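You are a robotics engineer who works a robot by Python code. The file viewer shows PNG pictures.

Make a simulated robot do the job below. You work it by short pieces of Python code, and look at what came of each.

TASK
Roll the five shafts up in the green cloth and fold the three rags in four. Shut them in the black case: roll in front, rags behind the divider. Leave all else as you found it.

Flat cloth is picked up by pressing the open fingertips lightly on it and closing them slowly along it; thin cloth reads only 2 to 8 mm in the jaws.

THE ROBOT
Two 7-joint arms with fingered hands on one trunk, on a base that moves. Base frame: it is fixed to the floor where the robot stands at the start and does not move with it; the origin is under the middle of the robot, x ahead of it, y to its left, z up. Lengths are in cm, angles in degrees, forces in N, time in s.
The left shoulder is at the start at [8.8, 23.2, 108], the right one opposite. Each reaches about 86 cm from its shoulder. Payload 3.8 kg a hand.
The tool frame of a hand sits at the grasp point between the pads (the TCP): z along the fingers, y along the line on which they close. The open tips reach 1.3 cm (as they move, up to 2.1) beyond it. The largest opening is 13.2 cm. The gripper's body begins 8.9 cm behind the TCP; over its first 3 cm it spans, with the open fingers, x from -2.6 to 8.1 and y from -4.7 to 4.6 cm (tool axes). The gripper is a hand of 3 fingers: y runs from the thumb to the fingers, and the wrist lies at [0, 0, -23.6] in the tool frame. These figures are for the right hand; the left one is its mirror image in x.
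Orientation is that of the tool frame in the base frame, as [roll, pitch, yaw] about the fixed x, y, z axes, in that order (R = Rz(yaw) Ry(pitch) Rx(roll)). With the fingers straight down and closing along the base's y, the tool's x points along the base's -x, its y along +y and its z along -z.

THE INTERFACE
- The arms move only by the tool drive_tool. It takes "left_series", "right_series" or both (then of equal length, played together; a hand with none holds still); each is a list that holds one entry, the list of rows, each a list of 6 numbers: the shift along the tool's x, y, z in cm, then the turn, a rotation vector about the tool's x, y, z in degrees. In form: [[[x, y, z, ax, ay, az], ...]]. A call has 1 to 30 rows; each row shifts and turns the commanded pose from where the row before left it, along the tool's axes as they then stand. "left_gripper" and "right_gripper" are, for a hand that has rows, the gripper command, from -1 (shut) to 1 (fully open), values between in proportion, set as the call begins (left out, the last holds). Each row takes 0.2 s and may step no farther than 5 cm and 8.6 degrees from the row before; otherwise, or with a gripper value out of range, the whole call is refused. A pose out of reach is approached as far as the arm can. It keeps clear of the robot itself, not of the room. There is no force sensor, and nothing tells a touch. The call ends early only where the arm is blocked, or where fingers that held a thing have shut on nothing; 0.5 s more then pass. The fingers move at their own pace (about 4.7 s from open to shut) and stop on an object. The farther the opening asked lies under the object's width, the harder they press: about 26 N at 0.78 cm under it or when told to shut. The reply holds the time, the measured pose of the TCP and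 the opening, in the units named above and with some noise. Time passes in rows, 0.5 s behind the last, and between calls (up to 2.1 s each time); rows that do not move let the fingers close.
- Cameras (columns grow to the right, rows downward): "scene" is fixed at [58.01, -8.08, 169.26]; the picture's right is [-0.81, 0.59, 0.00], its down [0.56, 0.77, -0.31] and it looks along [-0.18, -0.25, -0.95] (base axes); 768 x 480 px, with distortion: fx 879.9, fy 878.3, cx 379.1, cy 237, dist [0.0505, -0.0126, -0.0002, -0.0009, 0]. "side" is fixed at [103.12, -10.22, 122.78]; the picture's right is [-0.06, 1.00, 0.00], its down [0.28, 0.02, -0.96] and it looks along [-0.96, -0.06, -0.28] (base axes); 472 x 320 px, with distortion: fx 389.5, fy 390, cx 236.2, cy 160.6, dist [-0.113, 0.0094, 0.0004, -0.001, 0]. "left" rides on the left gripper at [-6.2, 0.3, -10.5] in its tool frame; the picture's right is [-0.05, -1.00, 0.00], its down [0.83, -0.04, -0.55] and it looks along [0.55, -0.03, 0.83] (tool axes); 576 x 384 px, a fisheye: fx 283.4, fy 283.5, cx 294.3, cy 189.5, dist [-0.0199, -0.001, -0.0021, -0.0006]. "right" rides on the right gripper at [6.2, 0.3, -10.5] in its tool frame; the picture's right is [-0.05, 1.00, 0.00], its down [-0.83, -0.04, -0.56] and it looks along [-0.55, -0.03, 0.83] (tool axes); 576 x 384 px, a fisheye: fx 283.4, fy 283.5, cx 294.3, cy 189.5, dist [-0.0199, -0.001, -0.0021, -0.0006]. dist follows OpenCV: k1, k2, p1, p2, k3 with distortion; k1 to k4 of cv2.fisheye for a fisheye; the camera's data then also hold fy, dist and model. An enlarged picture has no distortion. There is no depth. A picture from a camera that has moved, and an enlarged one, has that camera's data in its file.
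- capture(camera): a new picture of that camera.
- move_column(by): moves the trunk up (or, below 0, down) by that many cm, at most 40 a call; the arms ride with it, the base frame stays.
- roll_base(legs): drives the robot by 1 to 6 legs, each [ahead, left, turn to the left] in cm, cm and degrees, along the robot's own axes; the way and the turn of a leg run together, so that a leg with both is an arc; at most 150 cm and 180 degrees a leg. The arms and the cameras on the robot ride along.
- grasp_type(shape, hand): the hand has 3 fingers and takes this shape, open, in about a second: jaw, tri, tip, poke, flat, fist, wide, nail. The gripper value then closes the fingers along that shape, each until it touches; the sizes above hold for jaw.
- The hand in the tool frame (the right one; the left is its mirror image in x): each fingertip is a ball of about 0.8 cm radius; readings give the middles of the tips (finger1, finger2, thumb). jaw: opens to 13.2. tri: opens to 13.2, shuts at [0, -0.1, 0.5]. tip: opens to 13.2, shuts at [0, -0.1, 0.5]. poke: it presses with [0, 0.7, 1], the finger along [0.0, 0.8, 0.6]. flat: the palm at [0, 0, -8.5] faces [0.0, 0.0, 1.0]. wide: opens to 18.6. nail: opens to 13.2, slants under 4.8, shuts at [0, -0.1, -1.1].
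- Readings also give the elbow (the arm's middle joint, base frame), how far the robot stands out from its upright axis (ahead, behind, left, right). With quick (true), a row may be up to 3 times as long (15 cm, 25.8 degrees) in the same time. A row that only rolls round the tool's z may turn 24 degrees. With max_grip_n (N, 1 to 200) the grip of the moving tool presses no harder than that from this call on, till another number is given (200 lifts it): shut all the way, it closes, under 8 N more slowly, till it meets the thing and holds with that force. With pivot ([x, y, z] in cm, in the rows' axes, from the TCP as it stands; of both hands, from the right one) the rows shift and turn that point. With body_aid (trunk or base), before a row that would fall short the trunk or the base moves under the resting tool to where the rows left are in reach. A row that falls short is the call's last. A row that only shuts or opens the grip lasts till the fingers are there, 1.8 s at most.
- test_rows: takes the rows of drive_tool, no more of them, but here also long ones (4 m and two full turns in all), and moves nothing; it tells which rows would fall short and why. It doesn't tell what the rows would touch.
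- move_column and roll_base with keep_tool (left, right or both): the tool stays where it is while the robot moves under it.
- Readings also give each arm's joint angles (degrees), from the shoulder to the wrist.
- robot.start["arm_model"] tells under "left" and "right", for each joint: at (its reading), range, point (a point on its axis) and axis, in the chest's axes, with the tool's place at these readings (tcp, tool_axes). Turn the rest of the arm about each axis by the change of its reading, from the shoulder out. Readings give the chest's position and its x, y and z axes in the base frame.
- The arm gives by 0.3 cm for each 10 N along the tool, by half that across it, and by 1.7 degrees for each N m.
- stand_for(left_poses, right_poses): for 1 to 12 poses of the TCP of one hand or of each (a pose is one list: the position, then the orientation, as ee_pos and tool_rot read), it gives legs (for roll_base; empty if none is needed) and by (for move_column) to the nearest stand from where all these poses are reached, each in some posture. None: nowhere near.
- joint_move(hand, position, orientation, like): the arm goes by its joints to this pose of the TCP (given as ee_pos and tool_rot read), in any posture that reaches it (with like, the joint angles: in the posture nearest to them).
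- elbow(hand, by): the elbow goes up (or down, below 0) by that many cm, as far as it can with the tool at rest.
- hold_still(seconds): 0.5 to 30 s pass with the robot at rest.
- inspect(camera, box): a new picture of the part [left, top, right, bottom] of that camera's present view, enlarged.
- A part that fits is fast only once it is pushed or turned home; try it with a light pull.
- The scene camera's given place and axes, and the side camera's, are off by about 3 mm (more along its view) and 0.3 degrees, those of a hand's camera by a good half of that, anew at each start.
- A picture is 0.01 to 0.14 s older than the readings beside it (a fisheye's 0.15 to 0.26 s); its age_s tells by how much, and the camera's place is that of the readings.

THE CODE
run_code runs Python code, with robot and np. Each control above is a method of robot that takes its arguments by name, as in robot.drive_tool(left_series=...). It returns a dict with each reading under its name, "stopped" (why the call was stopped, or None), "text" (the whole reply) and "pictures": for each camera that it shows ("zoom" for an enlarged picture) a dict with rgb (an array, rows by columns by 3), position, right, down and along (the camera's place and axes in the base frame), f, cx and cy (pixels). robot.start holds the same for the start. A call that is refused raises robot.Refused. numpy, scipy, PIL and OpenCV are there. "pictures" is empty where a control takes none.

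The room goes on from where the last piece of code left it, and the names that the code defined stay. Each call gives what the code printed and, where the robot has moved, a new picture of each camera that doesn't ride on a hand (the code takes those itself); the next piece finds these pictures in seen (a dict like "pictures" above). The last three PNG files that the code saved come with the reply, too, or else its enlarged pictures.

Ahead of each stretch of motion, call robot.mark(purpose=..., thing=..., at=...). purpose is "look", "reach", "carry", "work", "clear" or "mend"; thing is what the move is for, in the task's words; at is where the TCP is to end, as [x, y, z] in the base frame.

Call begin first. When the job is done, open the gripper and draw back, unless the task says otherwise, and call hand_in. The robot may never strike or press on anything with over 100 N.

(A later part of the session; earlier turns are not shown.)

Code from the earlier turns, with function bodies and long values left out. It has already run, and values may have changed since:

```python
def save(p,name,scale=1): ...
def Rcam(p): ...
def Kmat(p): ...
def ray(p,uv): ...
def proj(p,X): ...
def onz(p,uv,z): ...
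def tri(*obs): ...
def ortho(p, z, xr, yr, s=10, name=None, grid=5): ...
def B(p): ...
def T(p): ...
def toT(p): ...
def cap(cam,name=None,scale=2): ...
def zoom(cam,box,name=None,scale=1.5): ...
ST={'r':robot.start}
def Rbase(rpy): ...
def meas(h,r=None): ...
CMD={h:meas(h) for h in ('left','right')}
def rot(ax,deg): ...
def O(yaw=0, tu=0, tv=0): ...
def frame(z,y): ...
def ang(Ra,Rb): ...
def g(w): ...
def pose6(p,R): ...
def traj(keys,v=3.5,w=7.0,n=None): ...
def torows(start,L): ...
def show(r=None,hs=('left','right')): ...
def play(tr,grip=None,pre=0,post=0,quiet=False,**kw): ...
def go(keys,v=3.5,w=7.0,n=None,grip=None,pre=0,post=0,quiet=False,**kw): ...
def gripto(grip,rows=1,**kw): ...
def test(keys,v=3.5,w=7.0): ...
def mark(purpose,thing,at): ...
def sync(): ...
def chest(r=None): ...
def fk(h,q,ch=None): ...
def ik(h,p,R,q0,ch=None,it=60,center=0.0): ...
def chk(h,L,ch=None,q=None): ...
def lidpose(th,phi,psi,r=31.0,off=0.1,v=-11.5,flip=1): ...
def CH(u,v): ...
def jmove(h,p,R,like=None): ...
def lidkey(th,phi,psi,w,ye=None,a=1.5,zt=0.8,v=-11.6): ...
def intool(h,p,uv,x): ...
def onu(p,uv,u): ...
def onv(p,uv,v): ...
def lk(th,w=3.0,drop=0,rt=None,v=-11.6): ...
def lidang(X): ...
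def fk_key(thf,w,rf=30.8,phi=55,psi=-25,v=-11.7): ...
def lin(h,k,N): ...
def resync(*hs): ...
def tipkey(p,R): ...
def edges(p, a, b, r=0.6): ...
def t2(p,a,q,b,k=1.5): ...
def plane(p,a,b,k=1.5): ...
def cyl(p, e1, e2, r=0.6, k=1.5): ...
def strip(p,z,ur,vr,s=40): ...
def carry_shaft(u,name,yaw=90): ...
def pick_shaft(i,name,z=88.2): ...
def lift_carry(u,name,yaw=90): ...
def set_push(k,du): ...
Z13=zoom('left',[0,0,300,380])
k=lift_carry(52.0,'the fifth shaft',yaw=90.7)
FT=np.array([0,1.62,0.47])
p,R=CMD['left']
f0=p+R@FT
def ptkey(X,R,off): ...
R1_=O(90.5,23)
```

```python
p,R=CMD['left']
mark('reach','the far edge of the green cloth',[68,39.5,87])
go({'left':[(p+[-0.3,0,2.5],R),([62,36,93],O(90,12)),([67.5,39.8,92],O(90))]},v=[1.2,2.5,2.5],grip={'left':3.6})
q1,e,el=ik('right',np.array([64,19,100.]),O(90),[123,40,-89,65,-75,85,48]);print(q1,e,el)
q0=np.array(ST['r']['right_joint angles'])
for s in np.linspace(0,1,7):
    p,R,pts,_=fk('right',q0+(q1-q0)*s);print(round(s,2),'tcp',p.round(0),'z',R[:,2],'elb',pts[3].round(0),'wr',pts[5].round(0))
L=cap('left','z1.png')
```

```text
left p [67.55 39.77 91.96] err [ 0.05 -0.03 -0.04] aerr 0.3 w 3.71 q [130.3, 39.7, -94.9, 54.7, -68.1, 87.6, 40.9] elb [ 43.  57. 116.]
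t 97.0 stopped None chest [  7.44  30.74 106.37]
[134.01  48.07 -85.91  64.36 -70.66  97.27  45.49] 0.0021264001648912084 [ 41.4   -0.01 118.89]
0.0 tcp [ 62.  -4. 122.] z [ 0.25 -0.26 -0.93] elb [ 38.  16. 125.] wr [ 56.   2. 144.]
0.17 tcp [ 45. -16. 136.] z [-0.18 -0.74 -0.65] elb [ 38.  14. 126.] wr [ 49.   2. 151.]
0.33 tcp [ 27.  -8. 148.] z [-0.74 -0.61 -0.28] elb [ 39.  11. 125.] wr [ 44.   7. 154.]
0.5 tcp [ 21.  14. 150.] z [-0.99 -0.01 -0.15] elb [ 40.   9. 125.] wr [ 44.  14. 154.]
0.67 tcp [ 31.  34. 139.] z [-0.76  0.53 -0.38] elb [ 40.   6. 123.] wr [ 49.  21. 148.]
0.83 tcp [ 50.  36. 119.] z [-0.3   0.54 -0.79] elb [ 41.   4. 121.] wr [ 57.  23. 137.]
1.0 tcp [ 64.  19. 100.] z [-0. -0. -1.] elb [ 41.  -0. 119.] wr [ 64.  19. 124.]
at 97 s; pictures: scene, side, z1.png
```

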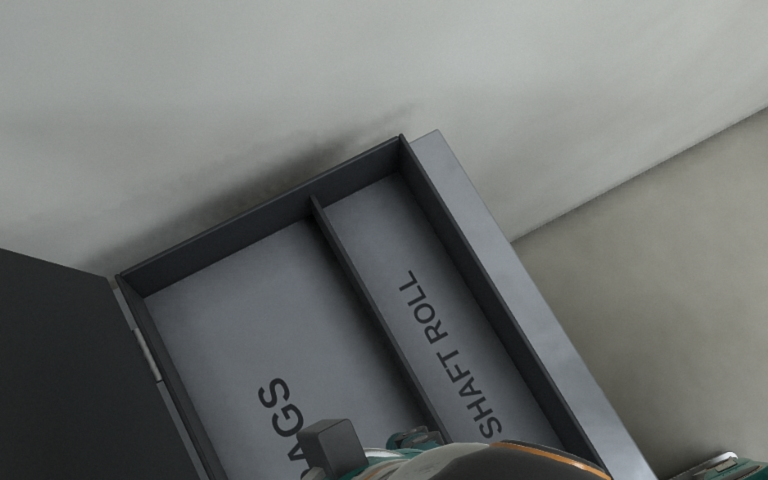

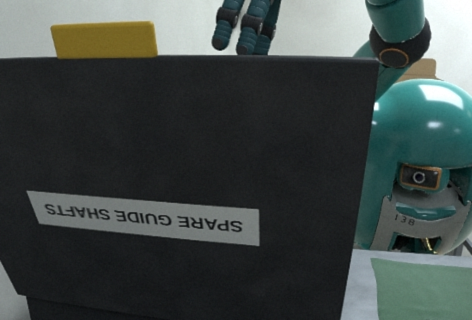

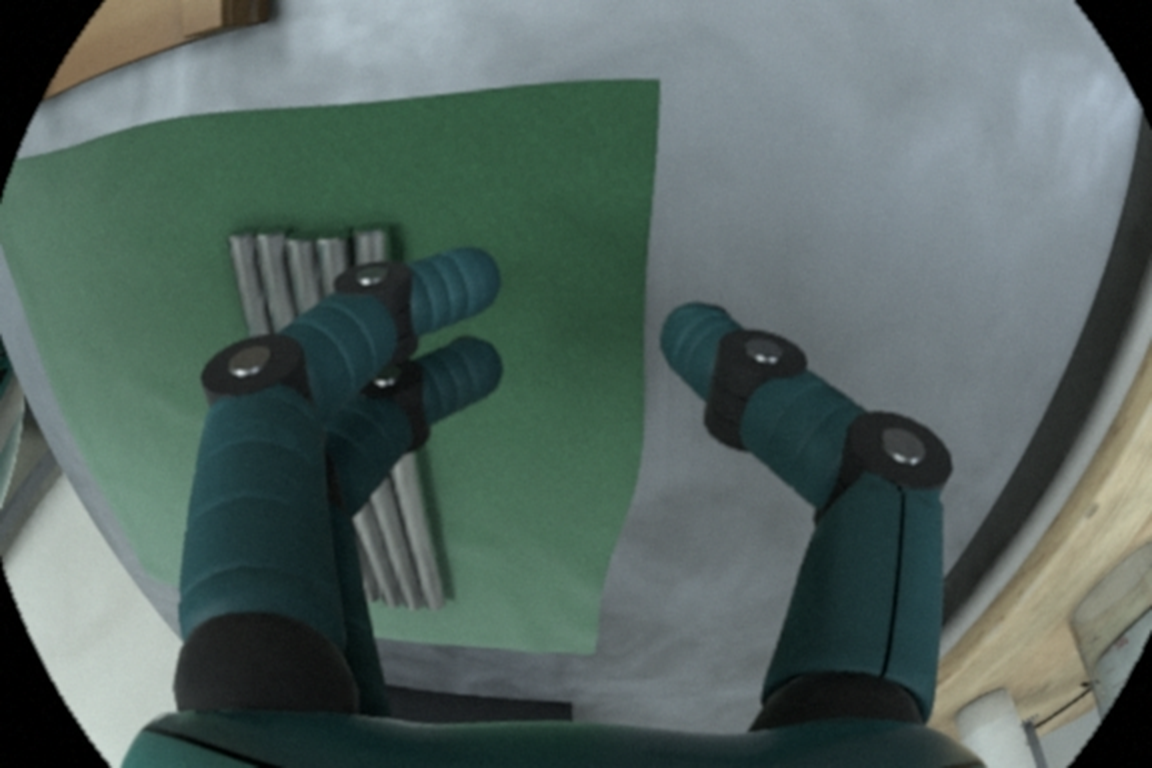

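```python
mark('reach','the far edge of the green cloth',[68,21,87])
try:
    jmove('right',np.array([64,17,103.]),O(90),like=q1)
except robot.Refused as ex: print('refused',ex)
```

```text
right p [ 63.98  16.99 103.03] err [-0.02 -0.01  0.03] aerr 0.1 w 11.99 q [135.5, 49.7, -84.3, 62.1, -70.9, 101.2, 42.7] elb [ 41.  -1. 120.]
t 102.4 stopped None chest [  7.41  30.75 106.44]
at 102 s; pictures: scene, side
```

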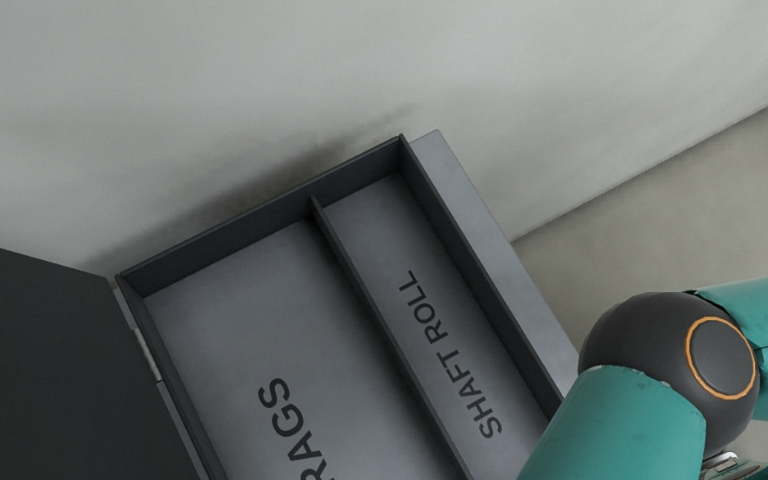

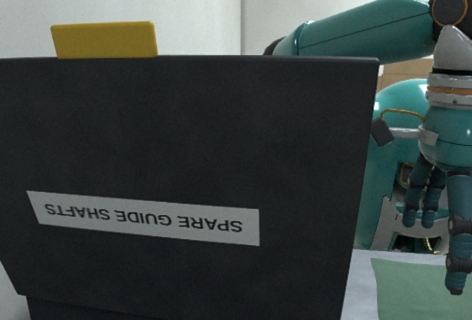

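```python
resync()
Ra=cap('right');Zra=zoom('right',[100,0,480,330],'z3.png')
go({'right':[([66.2,20,94],O(90)),([66.6,20.8,89],O(90))],'left':[([67.2,39.8,90.8],O(90)),([66.6,39.8,89],O(90))]},n=[9,6],grip={'right':3.0,'left':3.0})
Rb=cap('right','z1.png');Lb=cap('left','z2.png')
```

```text
right p [66.61 20.82 88.93] err [ 0.01  0.02 -0.07] aerr 0.1 w 2.95 q [123.7, 42.1, -86.6, 60.9, -76.4, 87.9, 44.7] elb [ 43.   2. 113.]
left p [66.66 39.85 88.98] err [ 0.06  0.05 -0.02] aerr 0.0 w 3.17 q [128.1, 41.5, -95.5, 60.6, -69.6, 83.7, 44.1] elb [ 43.  59. 115.]
t 105.7 stopped None chest [  7.43  30.74 106.44]
at 106 s; pictures: scene, side, z3.png, z1.png, z2.png
```

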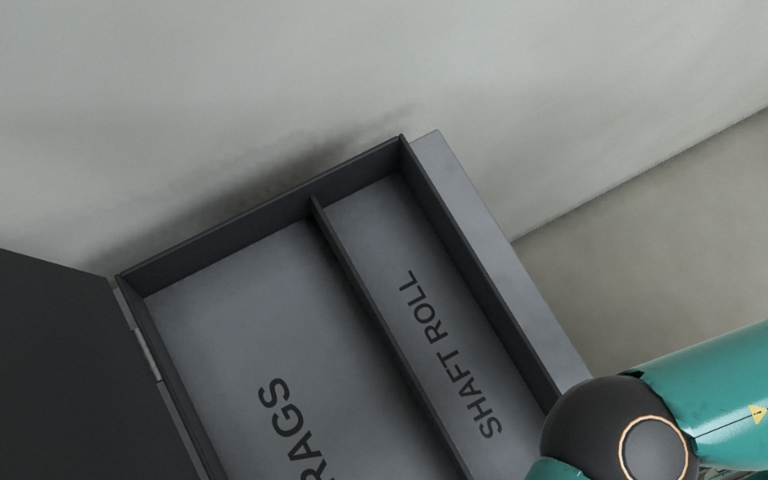

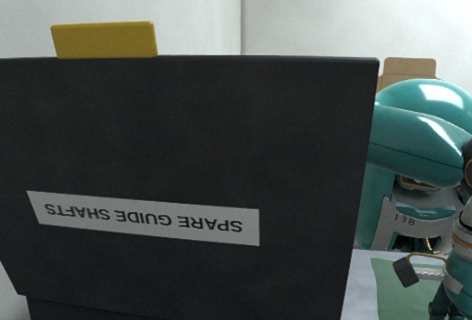

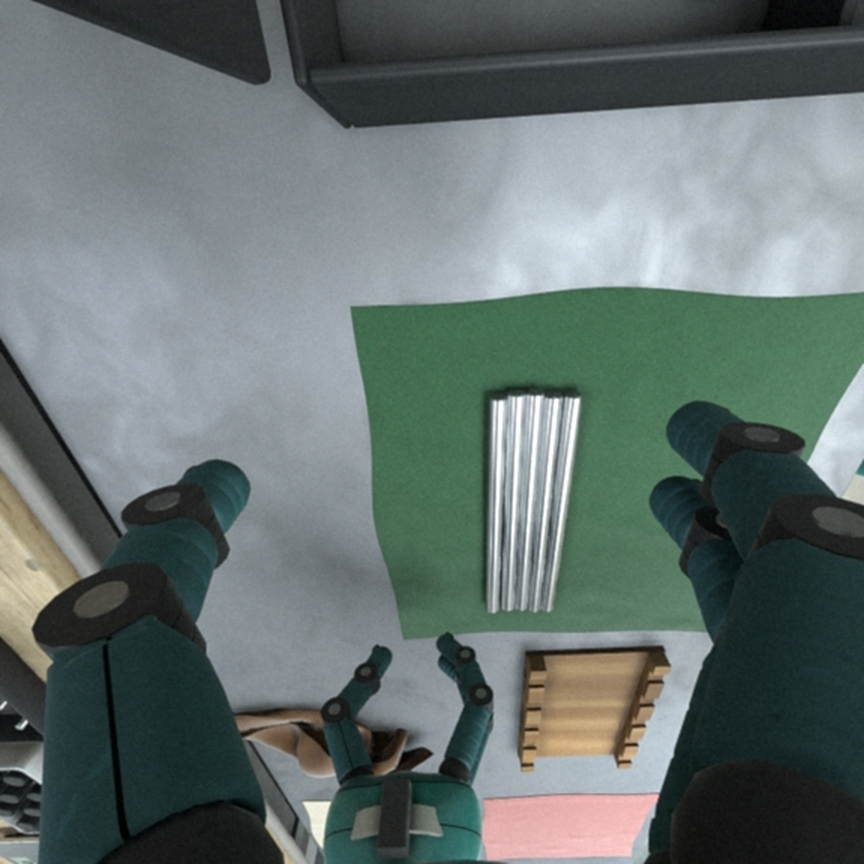

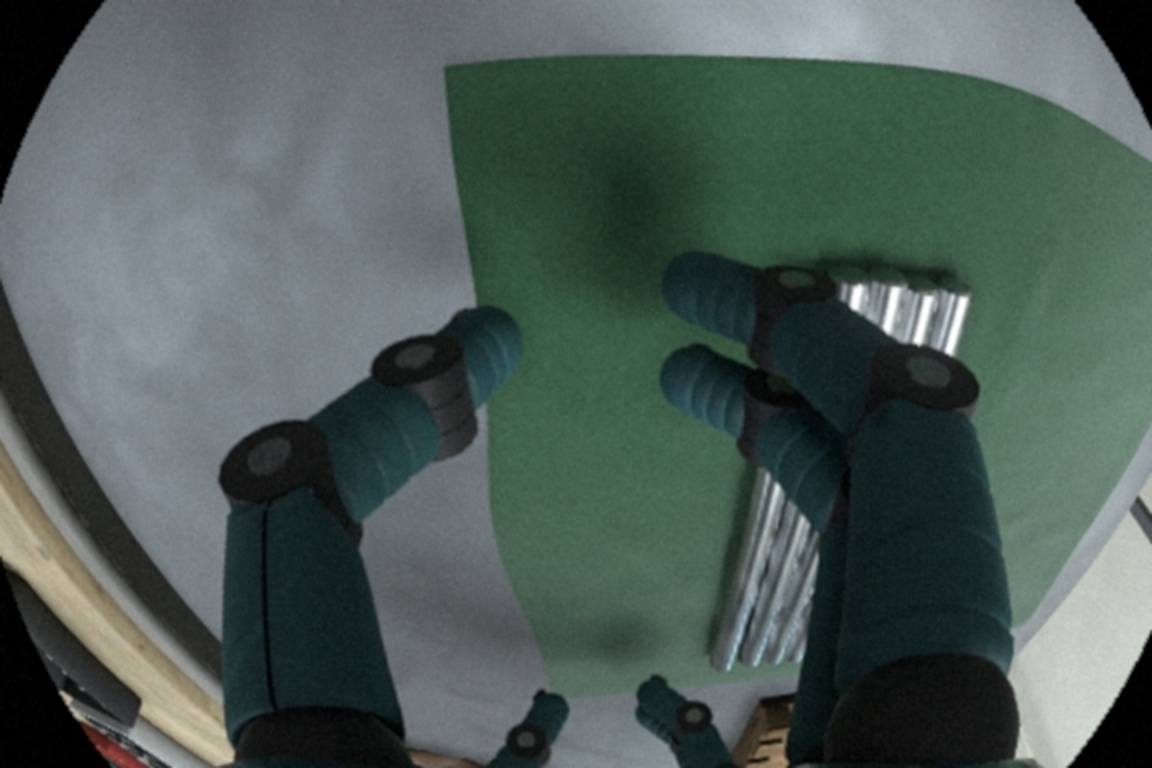

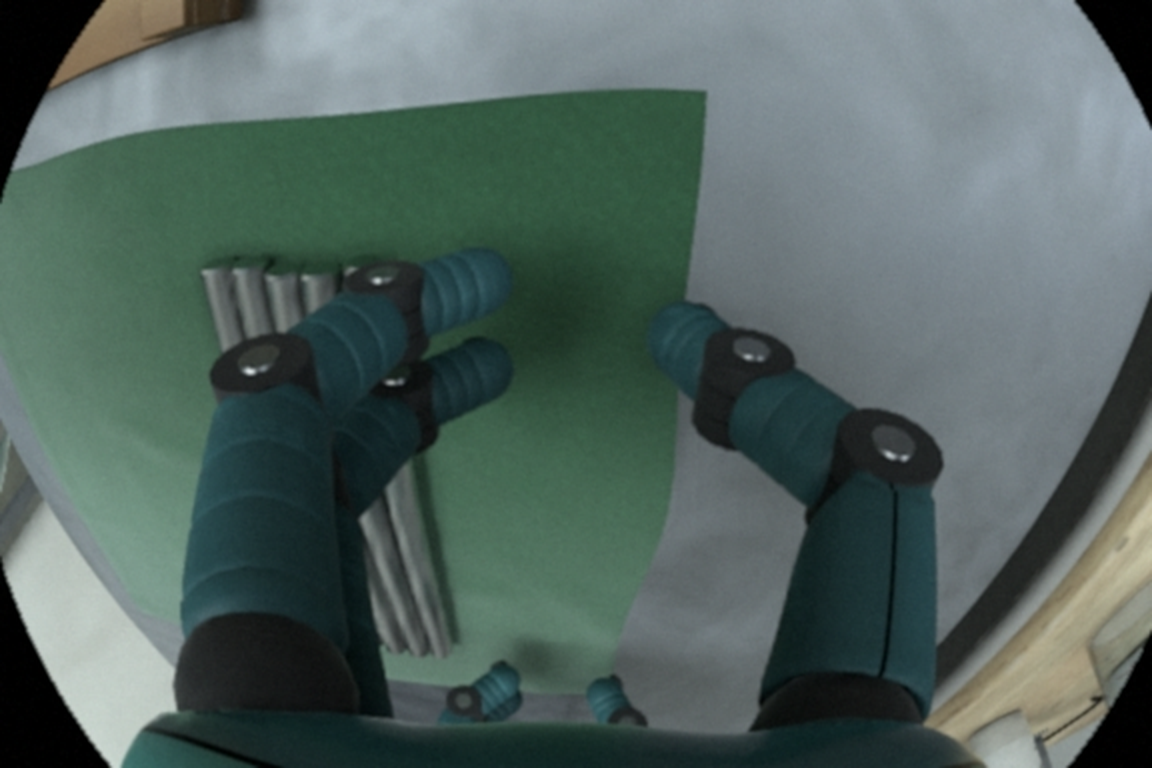

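```python
print('corner R',tri((Zra,(351/1.5,306/1.5)),(Rb,(222,33.5))))
print('corner L',tri((L,(330,39.5)),(Lb,(353.5,45.5))), tri((Zra,(402/1.5,639/1.5)),(Lb,(353.5,45.5))))
for uv in ((231,100),(236,130)): print('R edge',onz(Rb,uv,85.9))
for uv in ((349,100),(346,130)): print('L edge',onz(Lb,uv,85.9))
def tips(h):
    P0,Rr=meas(h);return np.array([P0+Rr@np.array(f) for f in ST['r'][h+'_fingertips']])
for h,p in (('left',Lb),('right',Rb)): print(h,tips(h),proj(p,tips(h))*2)
print('left tips seen by right',proj(Rb,tips('left'))*2);print('right tips seen by left',proj(Lb,tips('right'))*2)
```

```text
corner R (array([70.17, 14.78, 83.57]), [0.05, 0.05])
corner L (array([69.42, 45.1 , 84.53]), [0.03, 0.03]) (array([69.58, 45.19, 85.6 ]), [0.37, 0.37])
R edge [69.59 18.18 85.9 ]
R edge [69.56 19.83 85.9 ]
L edge [69.22 42.46 85.9 ]
L edge [69.27 40.84 85.9 ]
left [[64.41 41.07 88.54]
 [64.42 38.68 88.51]
 [69.14 39.81 88.56]] [[485.   284.86]
 [489.83 378.22]
 [698.91 346.59]]
right [[64.27 19.62 88.52]
 [64.34 22.   88.46]
 [69.02 20.82 88.56]] [[693.51 283.57]
 [685.97 374.94]
 [480.43 342.95]]
left tips seen by right [[655.55 707.81]
 [657.62 687.87]
 [554.66 701.66]]
right tips seen by left [[516.96 709.16]
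 [515.92 688.76]
 [618.33 703.91]]
at 106 s; pictures: none, as the robot has not moved
```

```python
def ft():
    for h in ('left','right'): print(h,ST['r'][h+'_fingertips'])
ft()
go({'right':[([66.75,20.8,87.0],O(90))],'left':[([66.6,39.8,87.0],O(90))]},v=0.5)
ft()
```

```text
left [[-1.22, 2.25, 0.44], [1.17, 2.24, 0.47], [0.04, -2.48, 0.42]]
right [[1.2, 2.34, 0.41], [-1.18, 2.27, 0.48], [0.0, -2.41, 0.37]]
right p [66.76 20.84 87.45] err [0.01 0.04 0.45] aerr 0.3 w 2.99 q [122.3, 41.8, -86.9, 61.0, -77.4, 86.2, 44.8] elb [ 44.   2. 112.]
left p [66.59 39.77 87.14] err [-0.01 -0.03  0.14] aerr 0.1 w 3.2 q [126.4, 41.1, -95.8, 61.1, -70.3, 81.9, 44.5] elb [ 44.  59. 114.]
t 107.2 stopped None chest [  7.35  30.77 106.48]
left [[-1.22, 2.25, 0.44], [1.17, 2.24, 0.47], [0.04, -2.48, 0.42]]
right [[1.2, 2.34, 0.41], [-1.18, 2.27, 0.48], [0.0, -2.41, 0.37]]
at 107 s; pictures: scene, side
```

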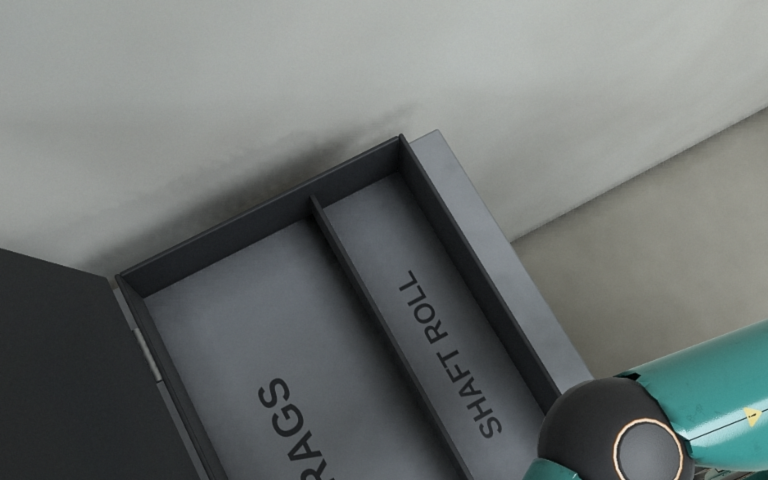

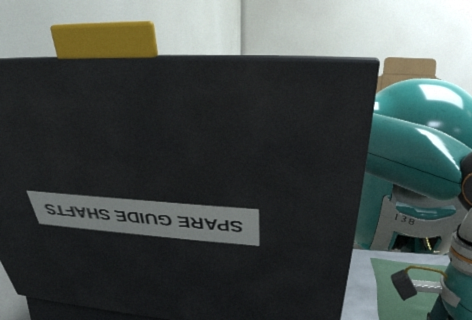

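```python
ZC={'left':87.15,'right':87.45}
mark('reach','the far edge of the green cloth',[65.3,39.8,87])
tr={'right':[(np.array([66.75-d,20.8,87.28]),O(90)) for d in (0.1,0.35,0.6,0.85,1.1,1.3,1.4,1.4)],'left':[(np.array([66.6-d,39.8,86.98]),O(90)) for d in (0.1,0.35,0.6,0.85,1.1,1.3,1.4,1.4)]}
play(tr,grip={'left':0,'right':0},max_grip_n=7)
ft()
Rb=cap('right','z1.png');Lb=cap('left','z2.png')
```

```text
right p [65.28 20.87 87.56] err [-0.07  0.07  0.28] aerr 0.3 w 0.0 q [122.4, 44.1, -86.7, 66.6, -77.3, 85.8, 47.9] elb [ 43.   1. 112.]
left p [65.15 39.7  87.33] err [-0.05 -0.1   0.35] aerr 0.3 w 0.0 q [127.0, 43.6, -95.8, 66.8, -70.6, 81.0, 47.7] elb [ 43.  60. 114.]
t 109.2 stopped None chest [  7.34  30.77 106.47]
left [[-1.16, 0.42, 0.62], [1.08, 0.46, 0.71], [0.0, -0.55, 0.52]]
right [[1.22, 0.47, 0.5], [-1.2, 0.5, 0.57], [0.03, -0.73, 0.41]]
at 109 s; pictures: scene, side, z1.png, z2.png
```

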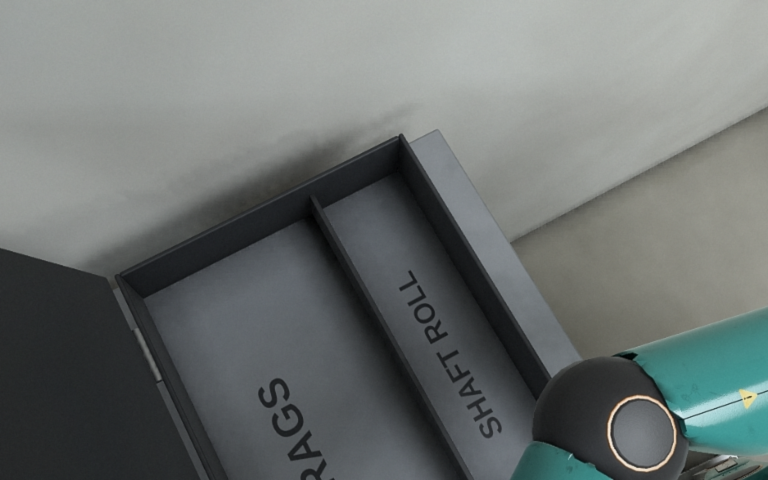

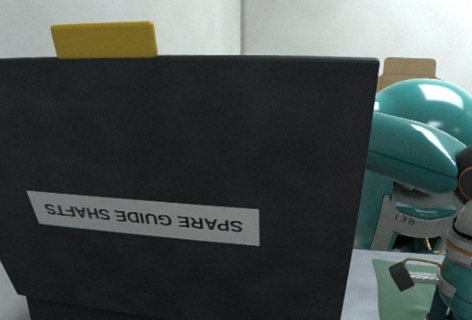

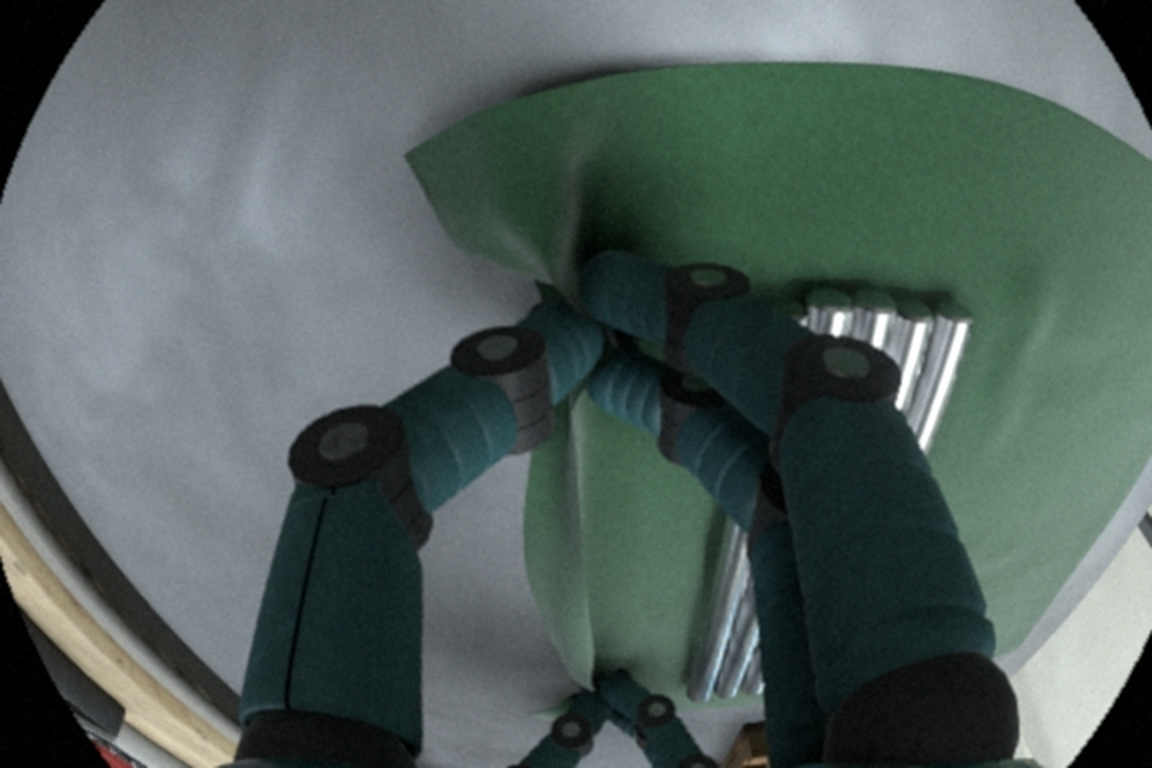

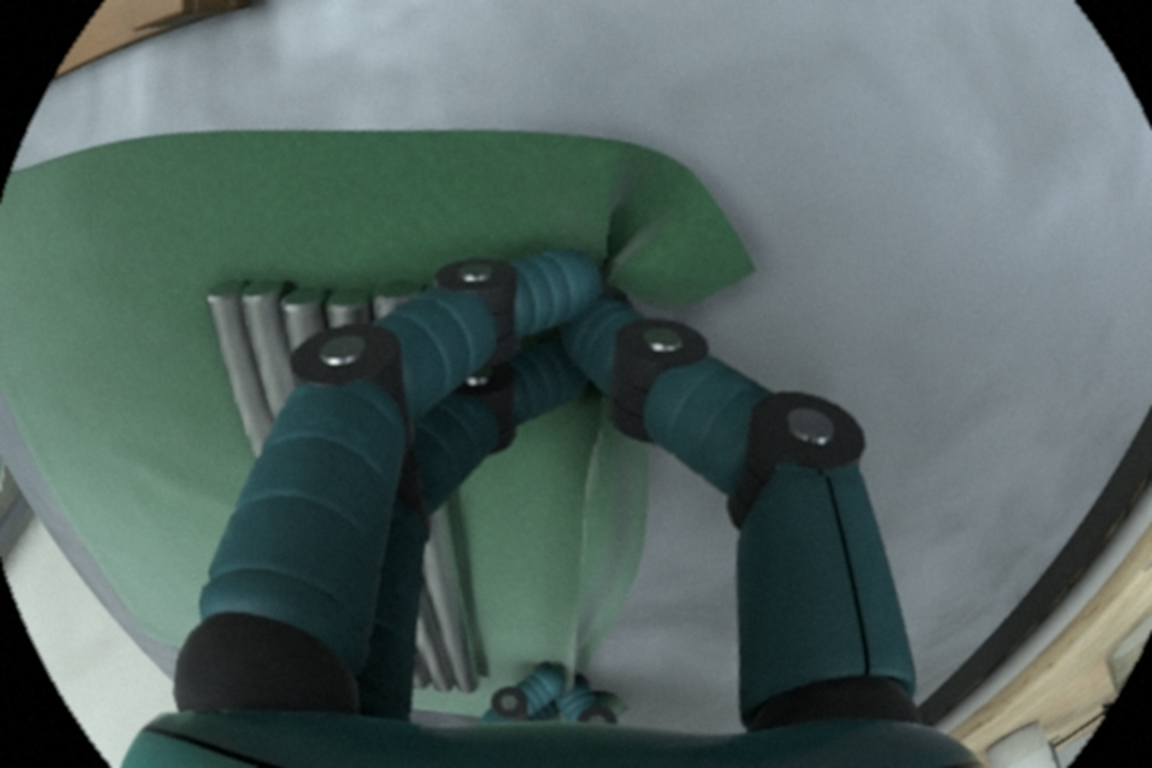

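```python
zoom('left',[250,100,390,240],'z3.png')
mark('work','the far edge of the green cloth',[57,39.8,89.5])
go({'right':[([64.9,20.8,89.6],O(90,5))],'left':[([64.75,39.8,89.3],O(90,5))]},v=0.6,max_grip_n=15)
ft()
Rb=cap('right','z1.png');Lb=cap('left','z2.png')
```

```text
right p [64.84 20.8  89.58] err [-0.06  0.   -0.02] aerr 0.3 w 0.0 q [125.0, 48.0, -87.6, 74.8, -79.4, 83.2, 52.7] elb [ 42.  -1. 114.]
left p [64.78 39.81 89.28] err [ 0.03  0.01 -0.02] aerr 0.2 w 0.0 q [130.6, 47.2, -97.8, 74.8, -72.4, 77.4, 52.4] elb [ 42.  61. 117.]
t 110.8 stopped None chest [  7.42  30.76 106.51]
left [[-1.24, 0.07, 0.42], [1.2, -0.06, 0.52], [-0.03, 0.05, 0.32]]
right [[1.22, 0.47, 0.5], [-1.19, 0.41, 0.54], [0.01, -0.63, 0.53]]
at 111 s; pictures: scene, side, z3.png, z1.png, z2.png
```

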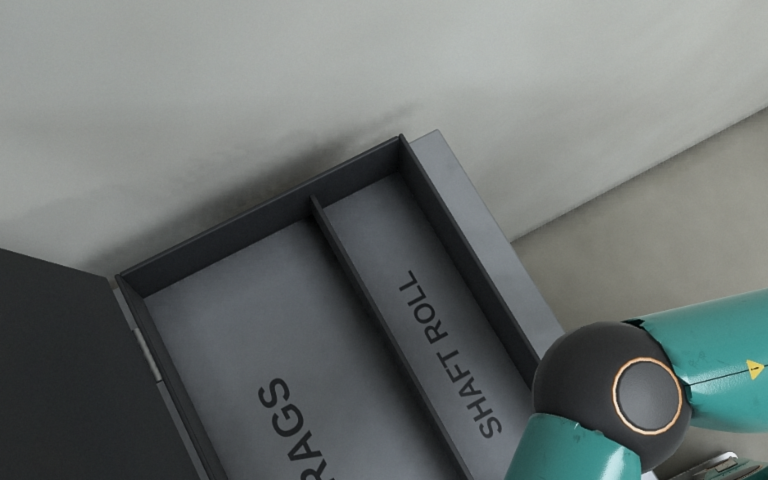

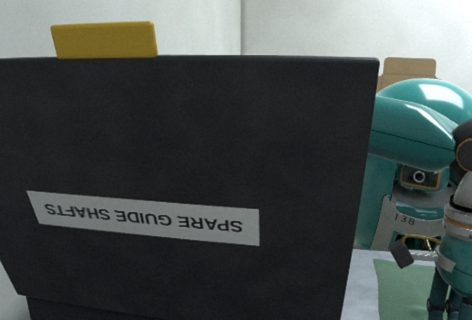

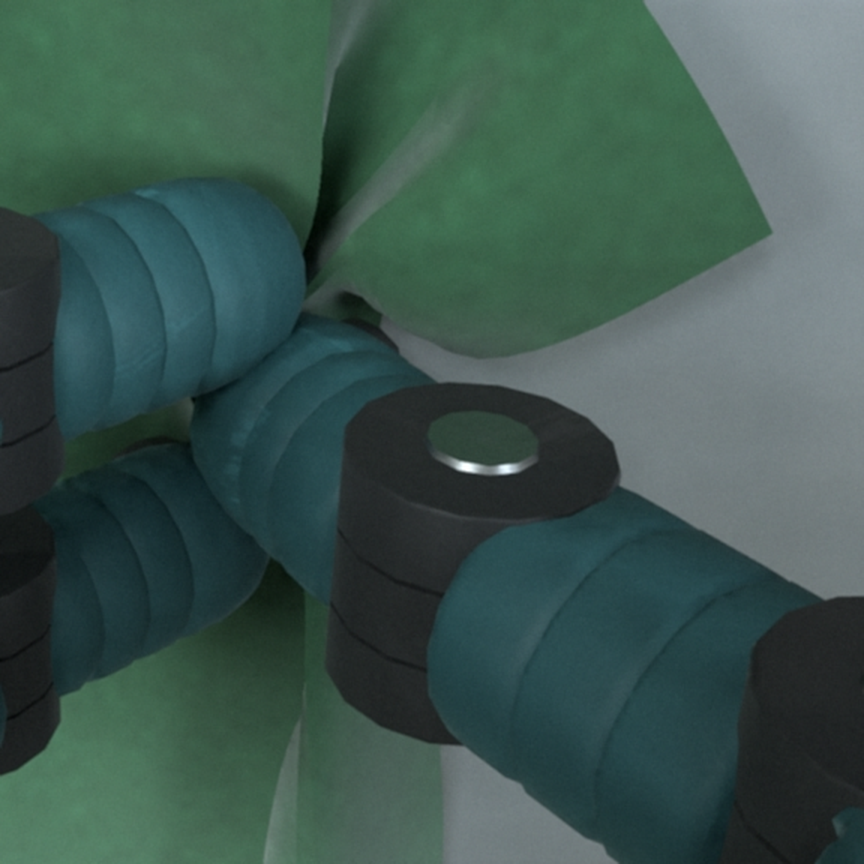

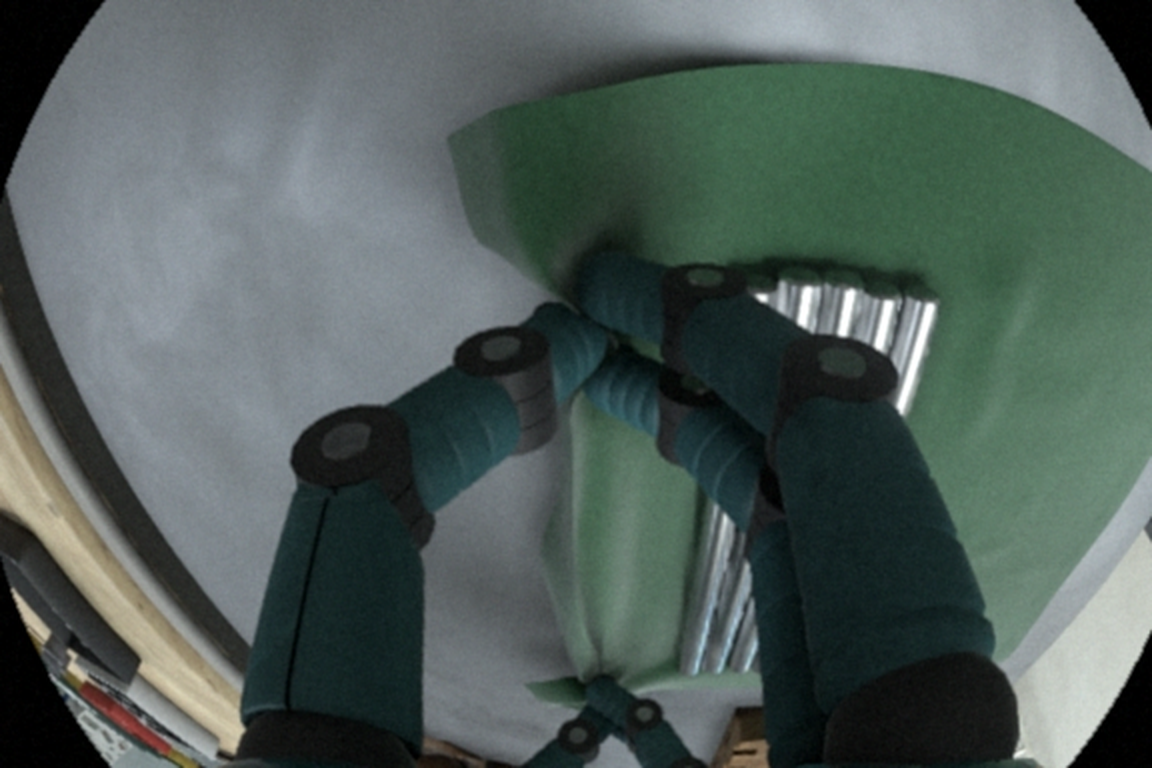

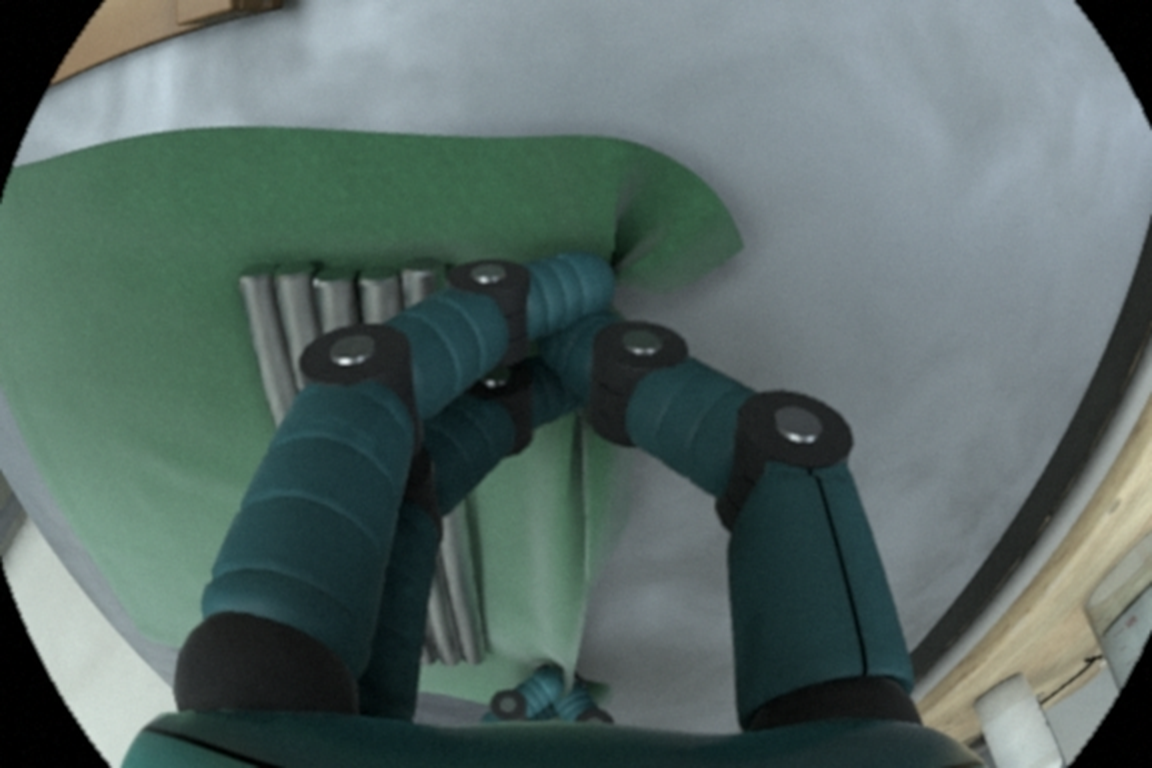

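```python
def look_at(cam,X,half=30,name=None,scale=1.5):
    p=cap(cam);u,v=proj(p,X)[0]
    b=[max(0,u-half),max(0,v-half),min(p['rgb'].shape[1],u+half),min(p['rgb'].shape[0],v+half)]
    return zoom(cam,b,name,scale)
a=look_at('right',meas('left')[0]-[1,0,1],45,'z1.png')
b=look_at('left',meas('right')[0]-[1,0,1],45,'z2.png')
c=zoom('left',[250,60,390,240],'z3.png')
```

```text
at 111 s; pictures: z1.png, z2.png, z3.png
```

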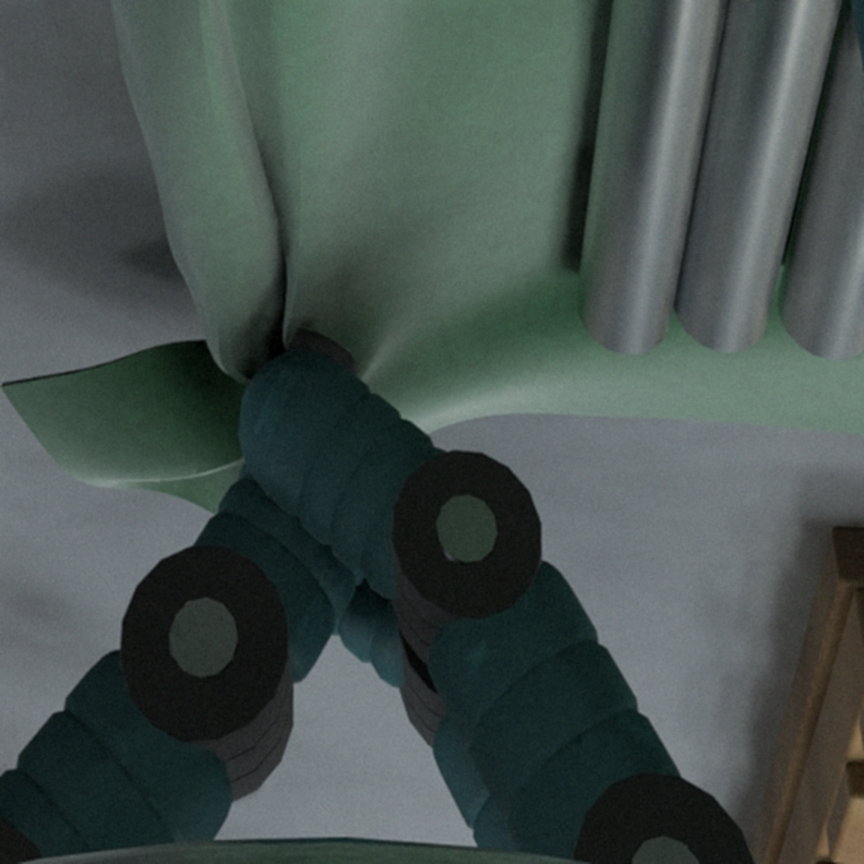

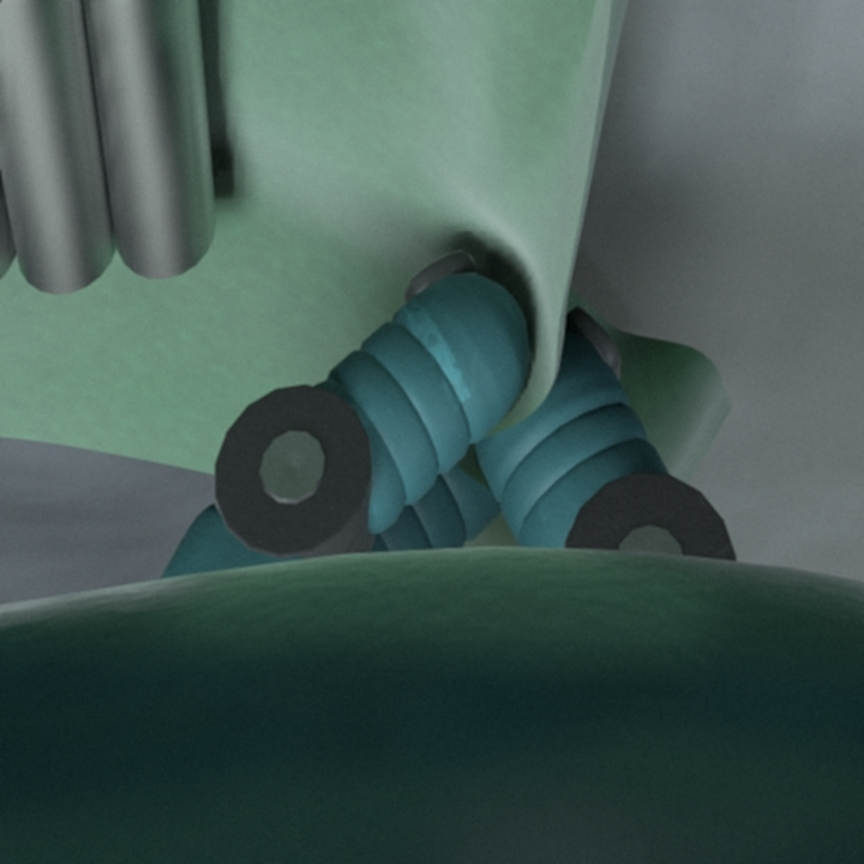

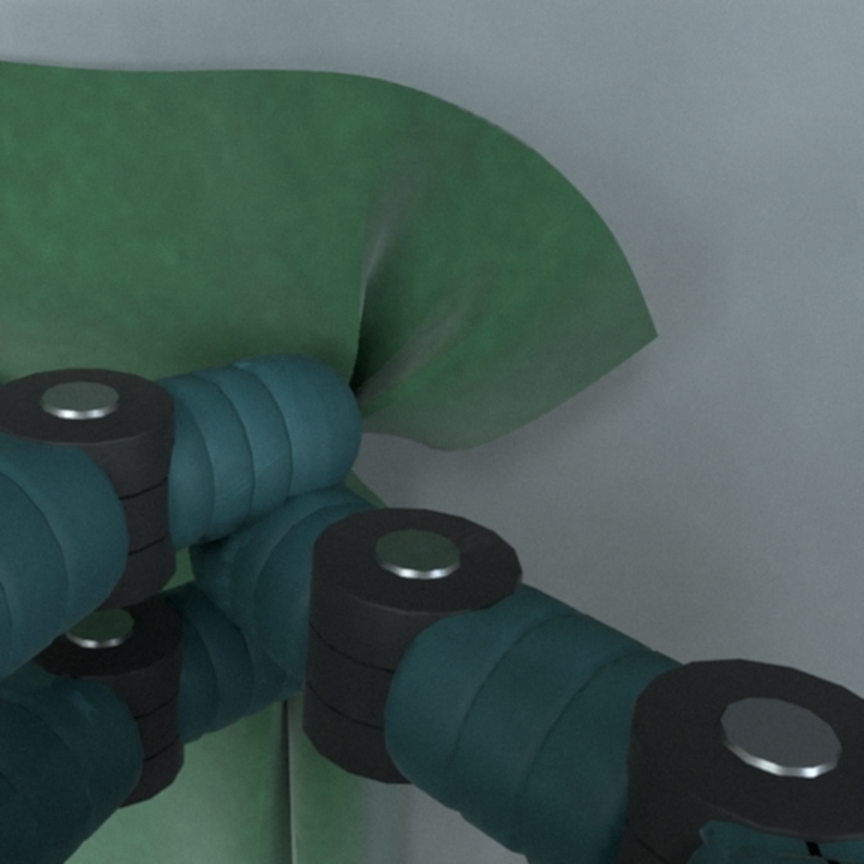

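```python
print('corner',t2(a,(3,384),c,(657,336)))
print('bend',t2(a,(200,342),c,(365,432)))
print(tips('left'))
```

```text
corner (array([68.91, 41.59, 87.61]), [0.32, 0.32])
bend (array([66.05, 40.43, 87.53]), [0.46, 0.46])
[[64.75 41.05 88.85]
 [64.88 38.6  88.77]
 [64.76 39.84 88.96]]
at 111 s; pictures: none, as the robot has not moved
```

```python
DZ={'left':0.0,'right':0.25};VV={'left':39.8,'right':20.8}
PIN=np.array([0,0,0.55])
def both(L,off=PIN,vv=None,yaw=90):
    vv=vv or VV
    return {h:[ptkey([u,vv[h],z+DZ[h]],O(yaw,t),off) for u,z,t in L] for h in ('left','right')}
keys=both([(63.4,90.2,12),(61.2,90.8,20),(58.9,90.0,28),(57.6,88.8,35)])
test(keys)
mark('work','the green cloth, over the shafts',keys['left'][-1][0])
go(keys,v=0.8,w=4)
ft()
def views(n1='z1.png',n2='z2.png',box=(90,0,490,360)):
    return zoom('right',box,n1),zoom('left',box,n2)
Rb=cap('right','z1.png');Lb=cap('left','z2.png')
```

```text
5 rows: every row is in reach
left fingertips at the last pose, as now bent (base frame): [[62.3, 33.2, 88.9], [62.1, 30.8, 88.8], [62.1, 32.0, 89.0]]
right fingertips at the last pose, as now bent (base frame): [[59.3, 12.0, 88.7], [59.7, 14.4, 88.7], [60.3, 13.1, 89.4]]
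left p [57.3  39.78 89.19] err [ 0.01 -0.02 -0.06] aerr 0.2 w 0.0 q [137.6, 58.8, -105.6, 123.1, -114.3, 67.7, 101.5] elb [ 39.  67. 120.]
right p [57.29 20.77 89.45] err [ 0.01 -0.03 -0.05] aerr 0.2 w 0.0 q [127.4, 61.6, -93.2, 123.9, -116.7, 75.2, 97.0] elb [ 39.  -8. 116.]
t 113.7 stopped None chest [  7.43  30.76 106.54]
left [[-1.21, 0.21, 0.36], [1.21, 0.24, 0.33], [0.06, -0.18, 0.01]]
right [[1.22, 0.47, 0.5], [-1.19, 0.41, 0.54], [0.01, -0.63, 0.53]]
at 115 s; pictures: scene, side, z1.png, z2.png
```

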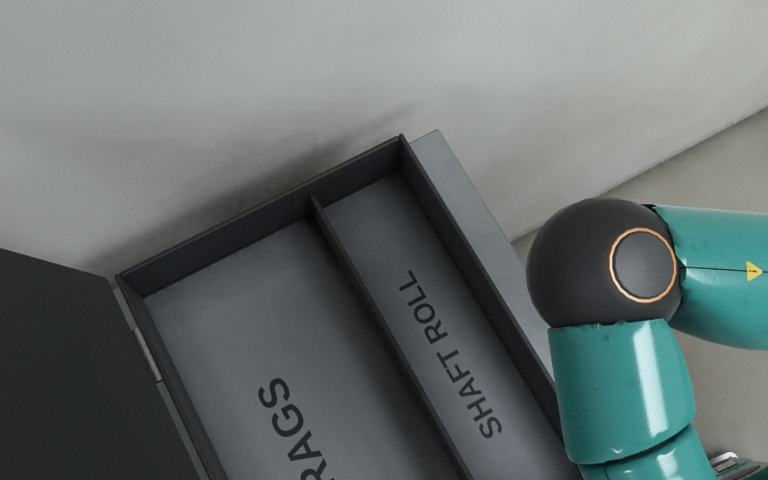

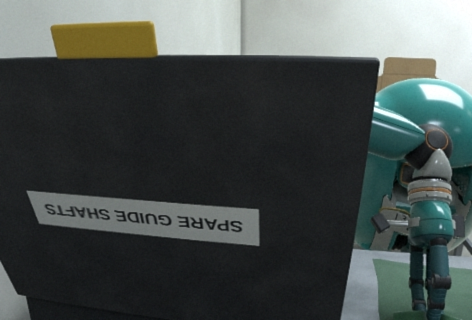

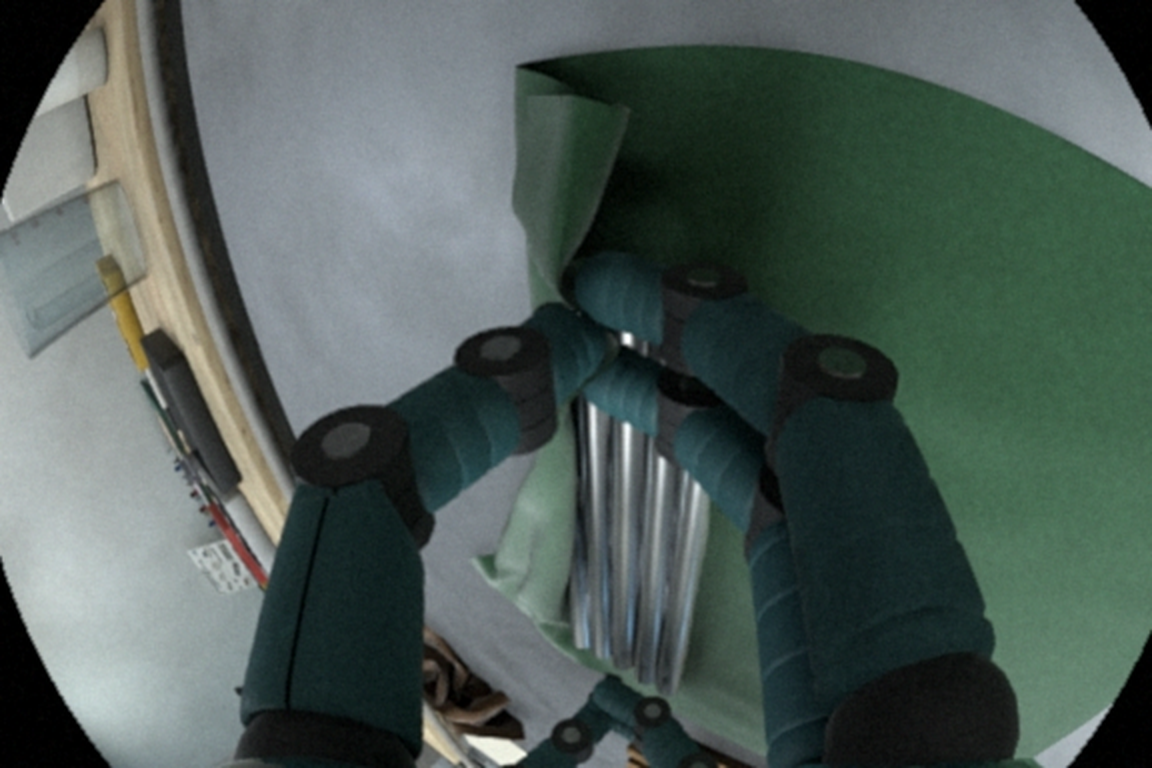

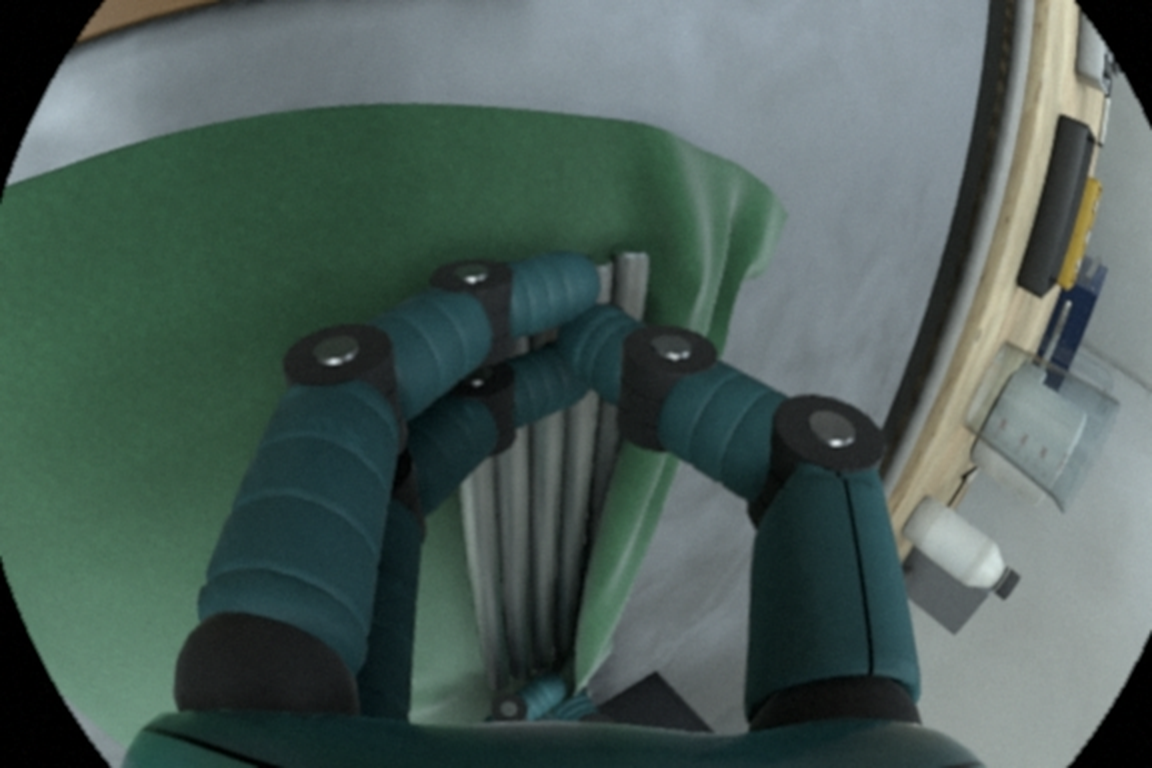

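```python
a=zoom('right',[215,230,345,360],'z1.png')
c=zoom('left',[280,30,420,200],'z2.png')
Zl=zoom('left',[90,0,490,360])
ortho(Zl,86.3,(50,72),(26,50),36,'z3.png',grid=1);
```

```text
at 115 s; pictures: z1.png, z2.png, z3.png
```

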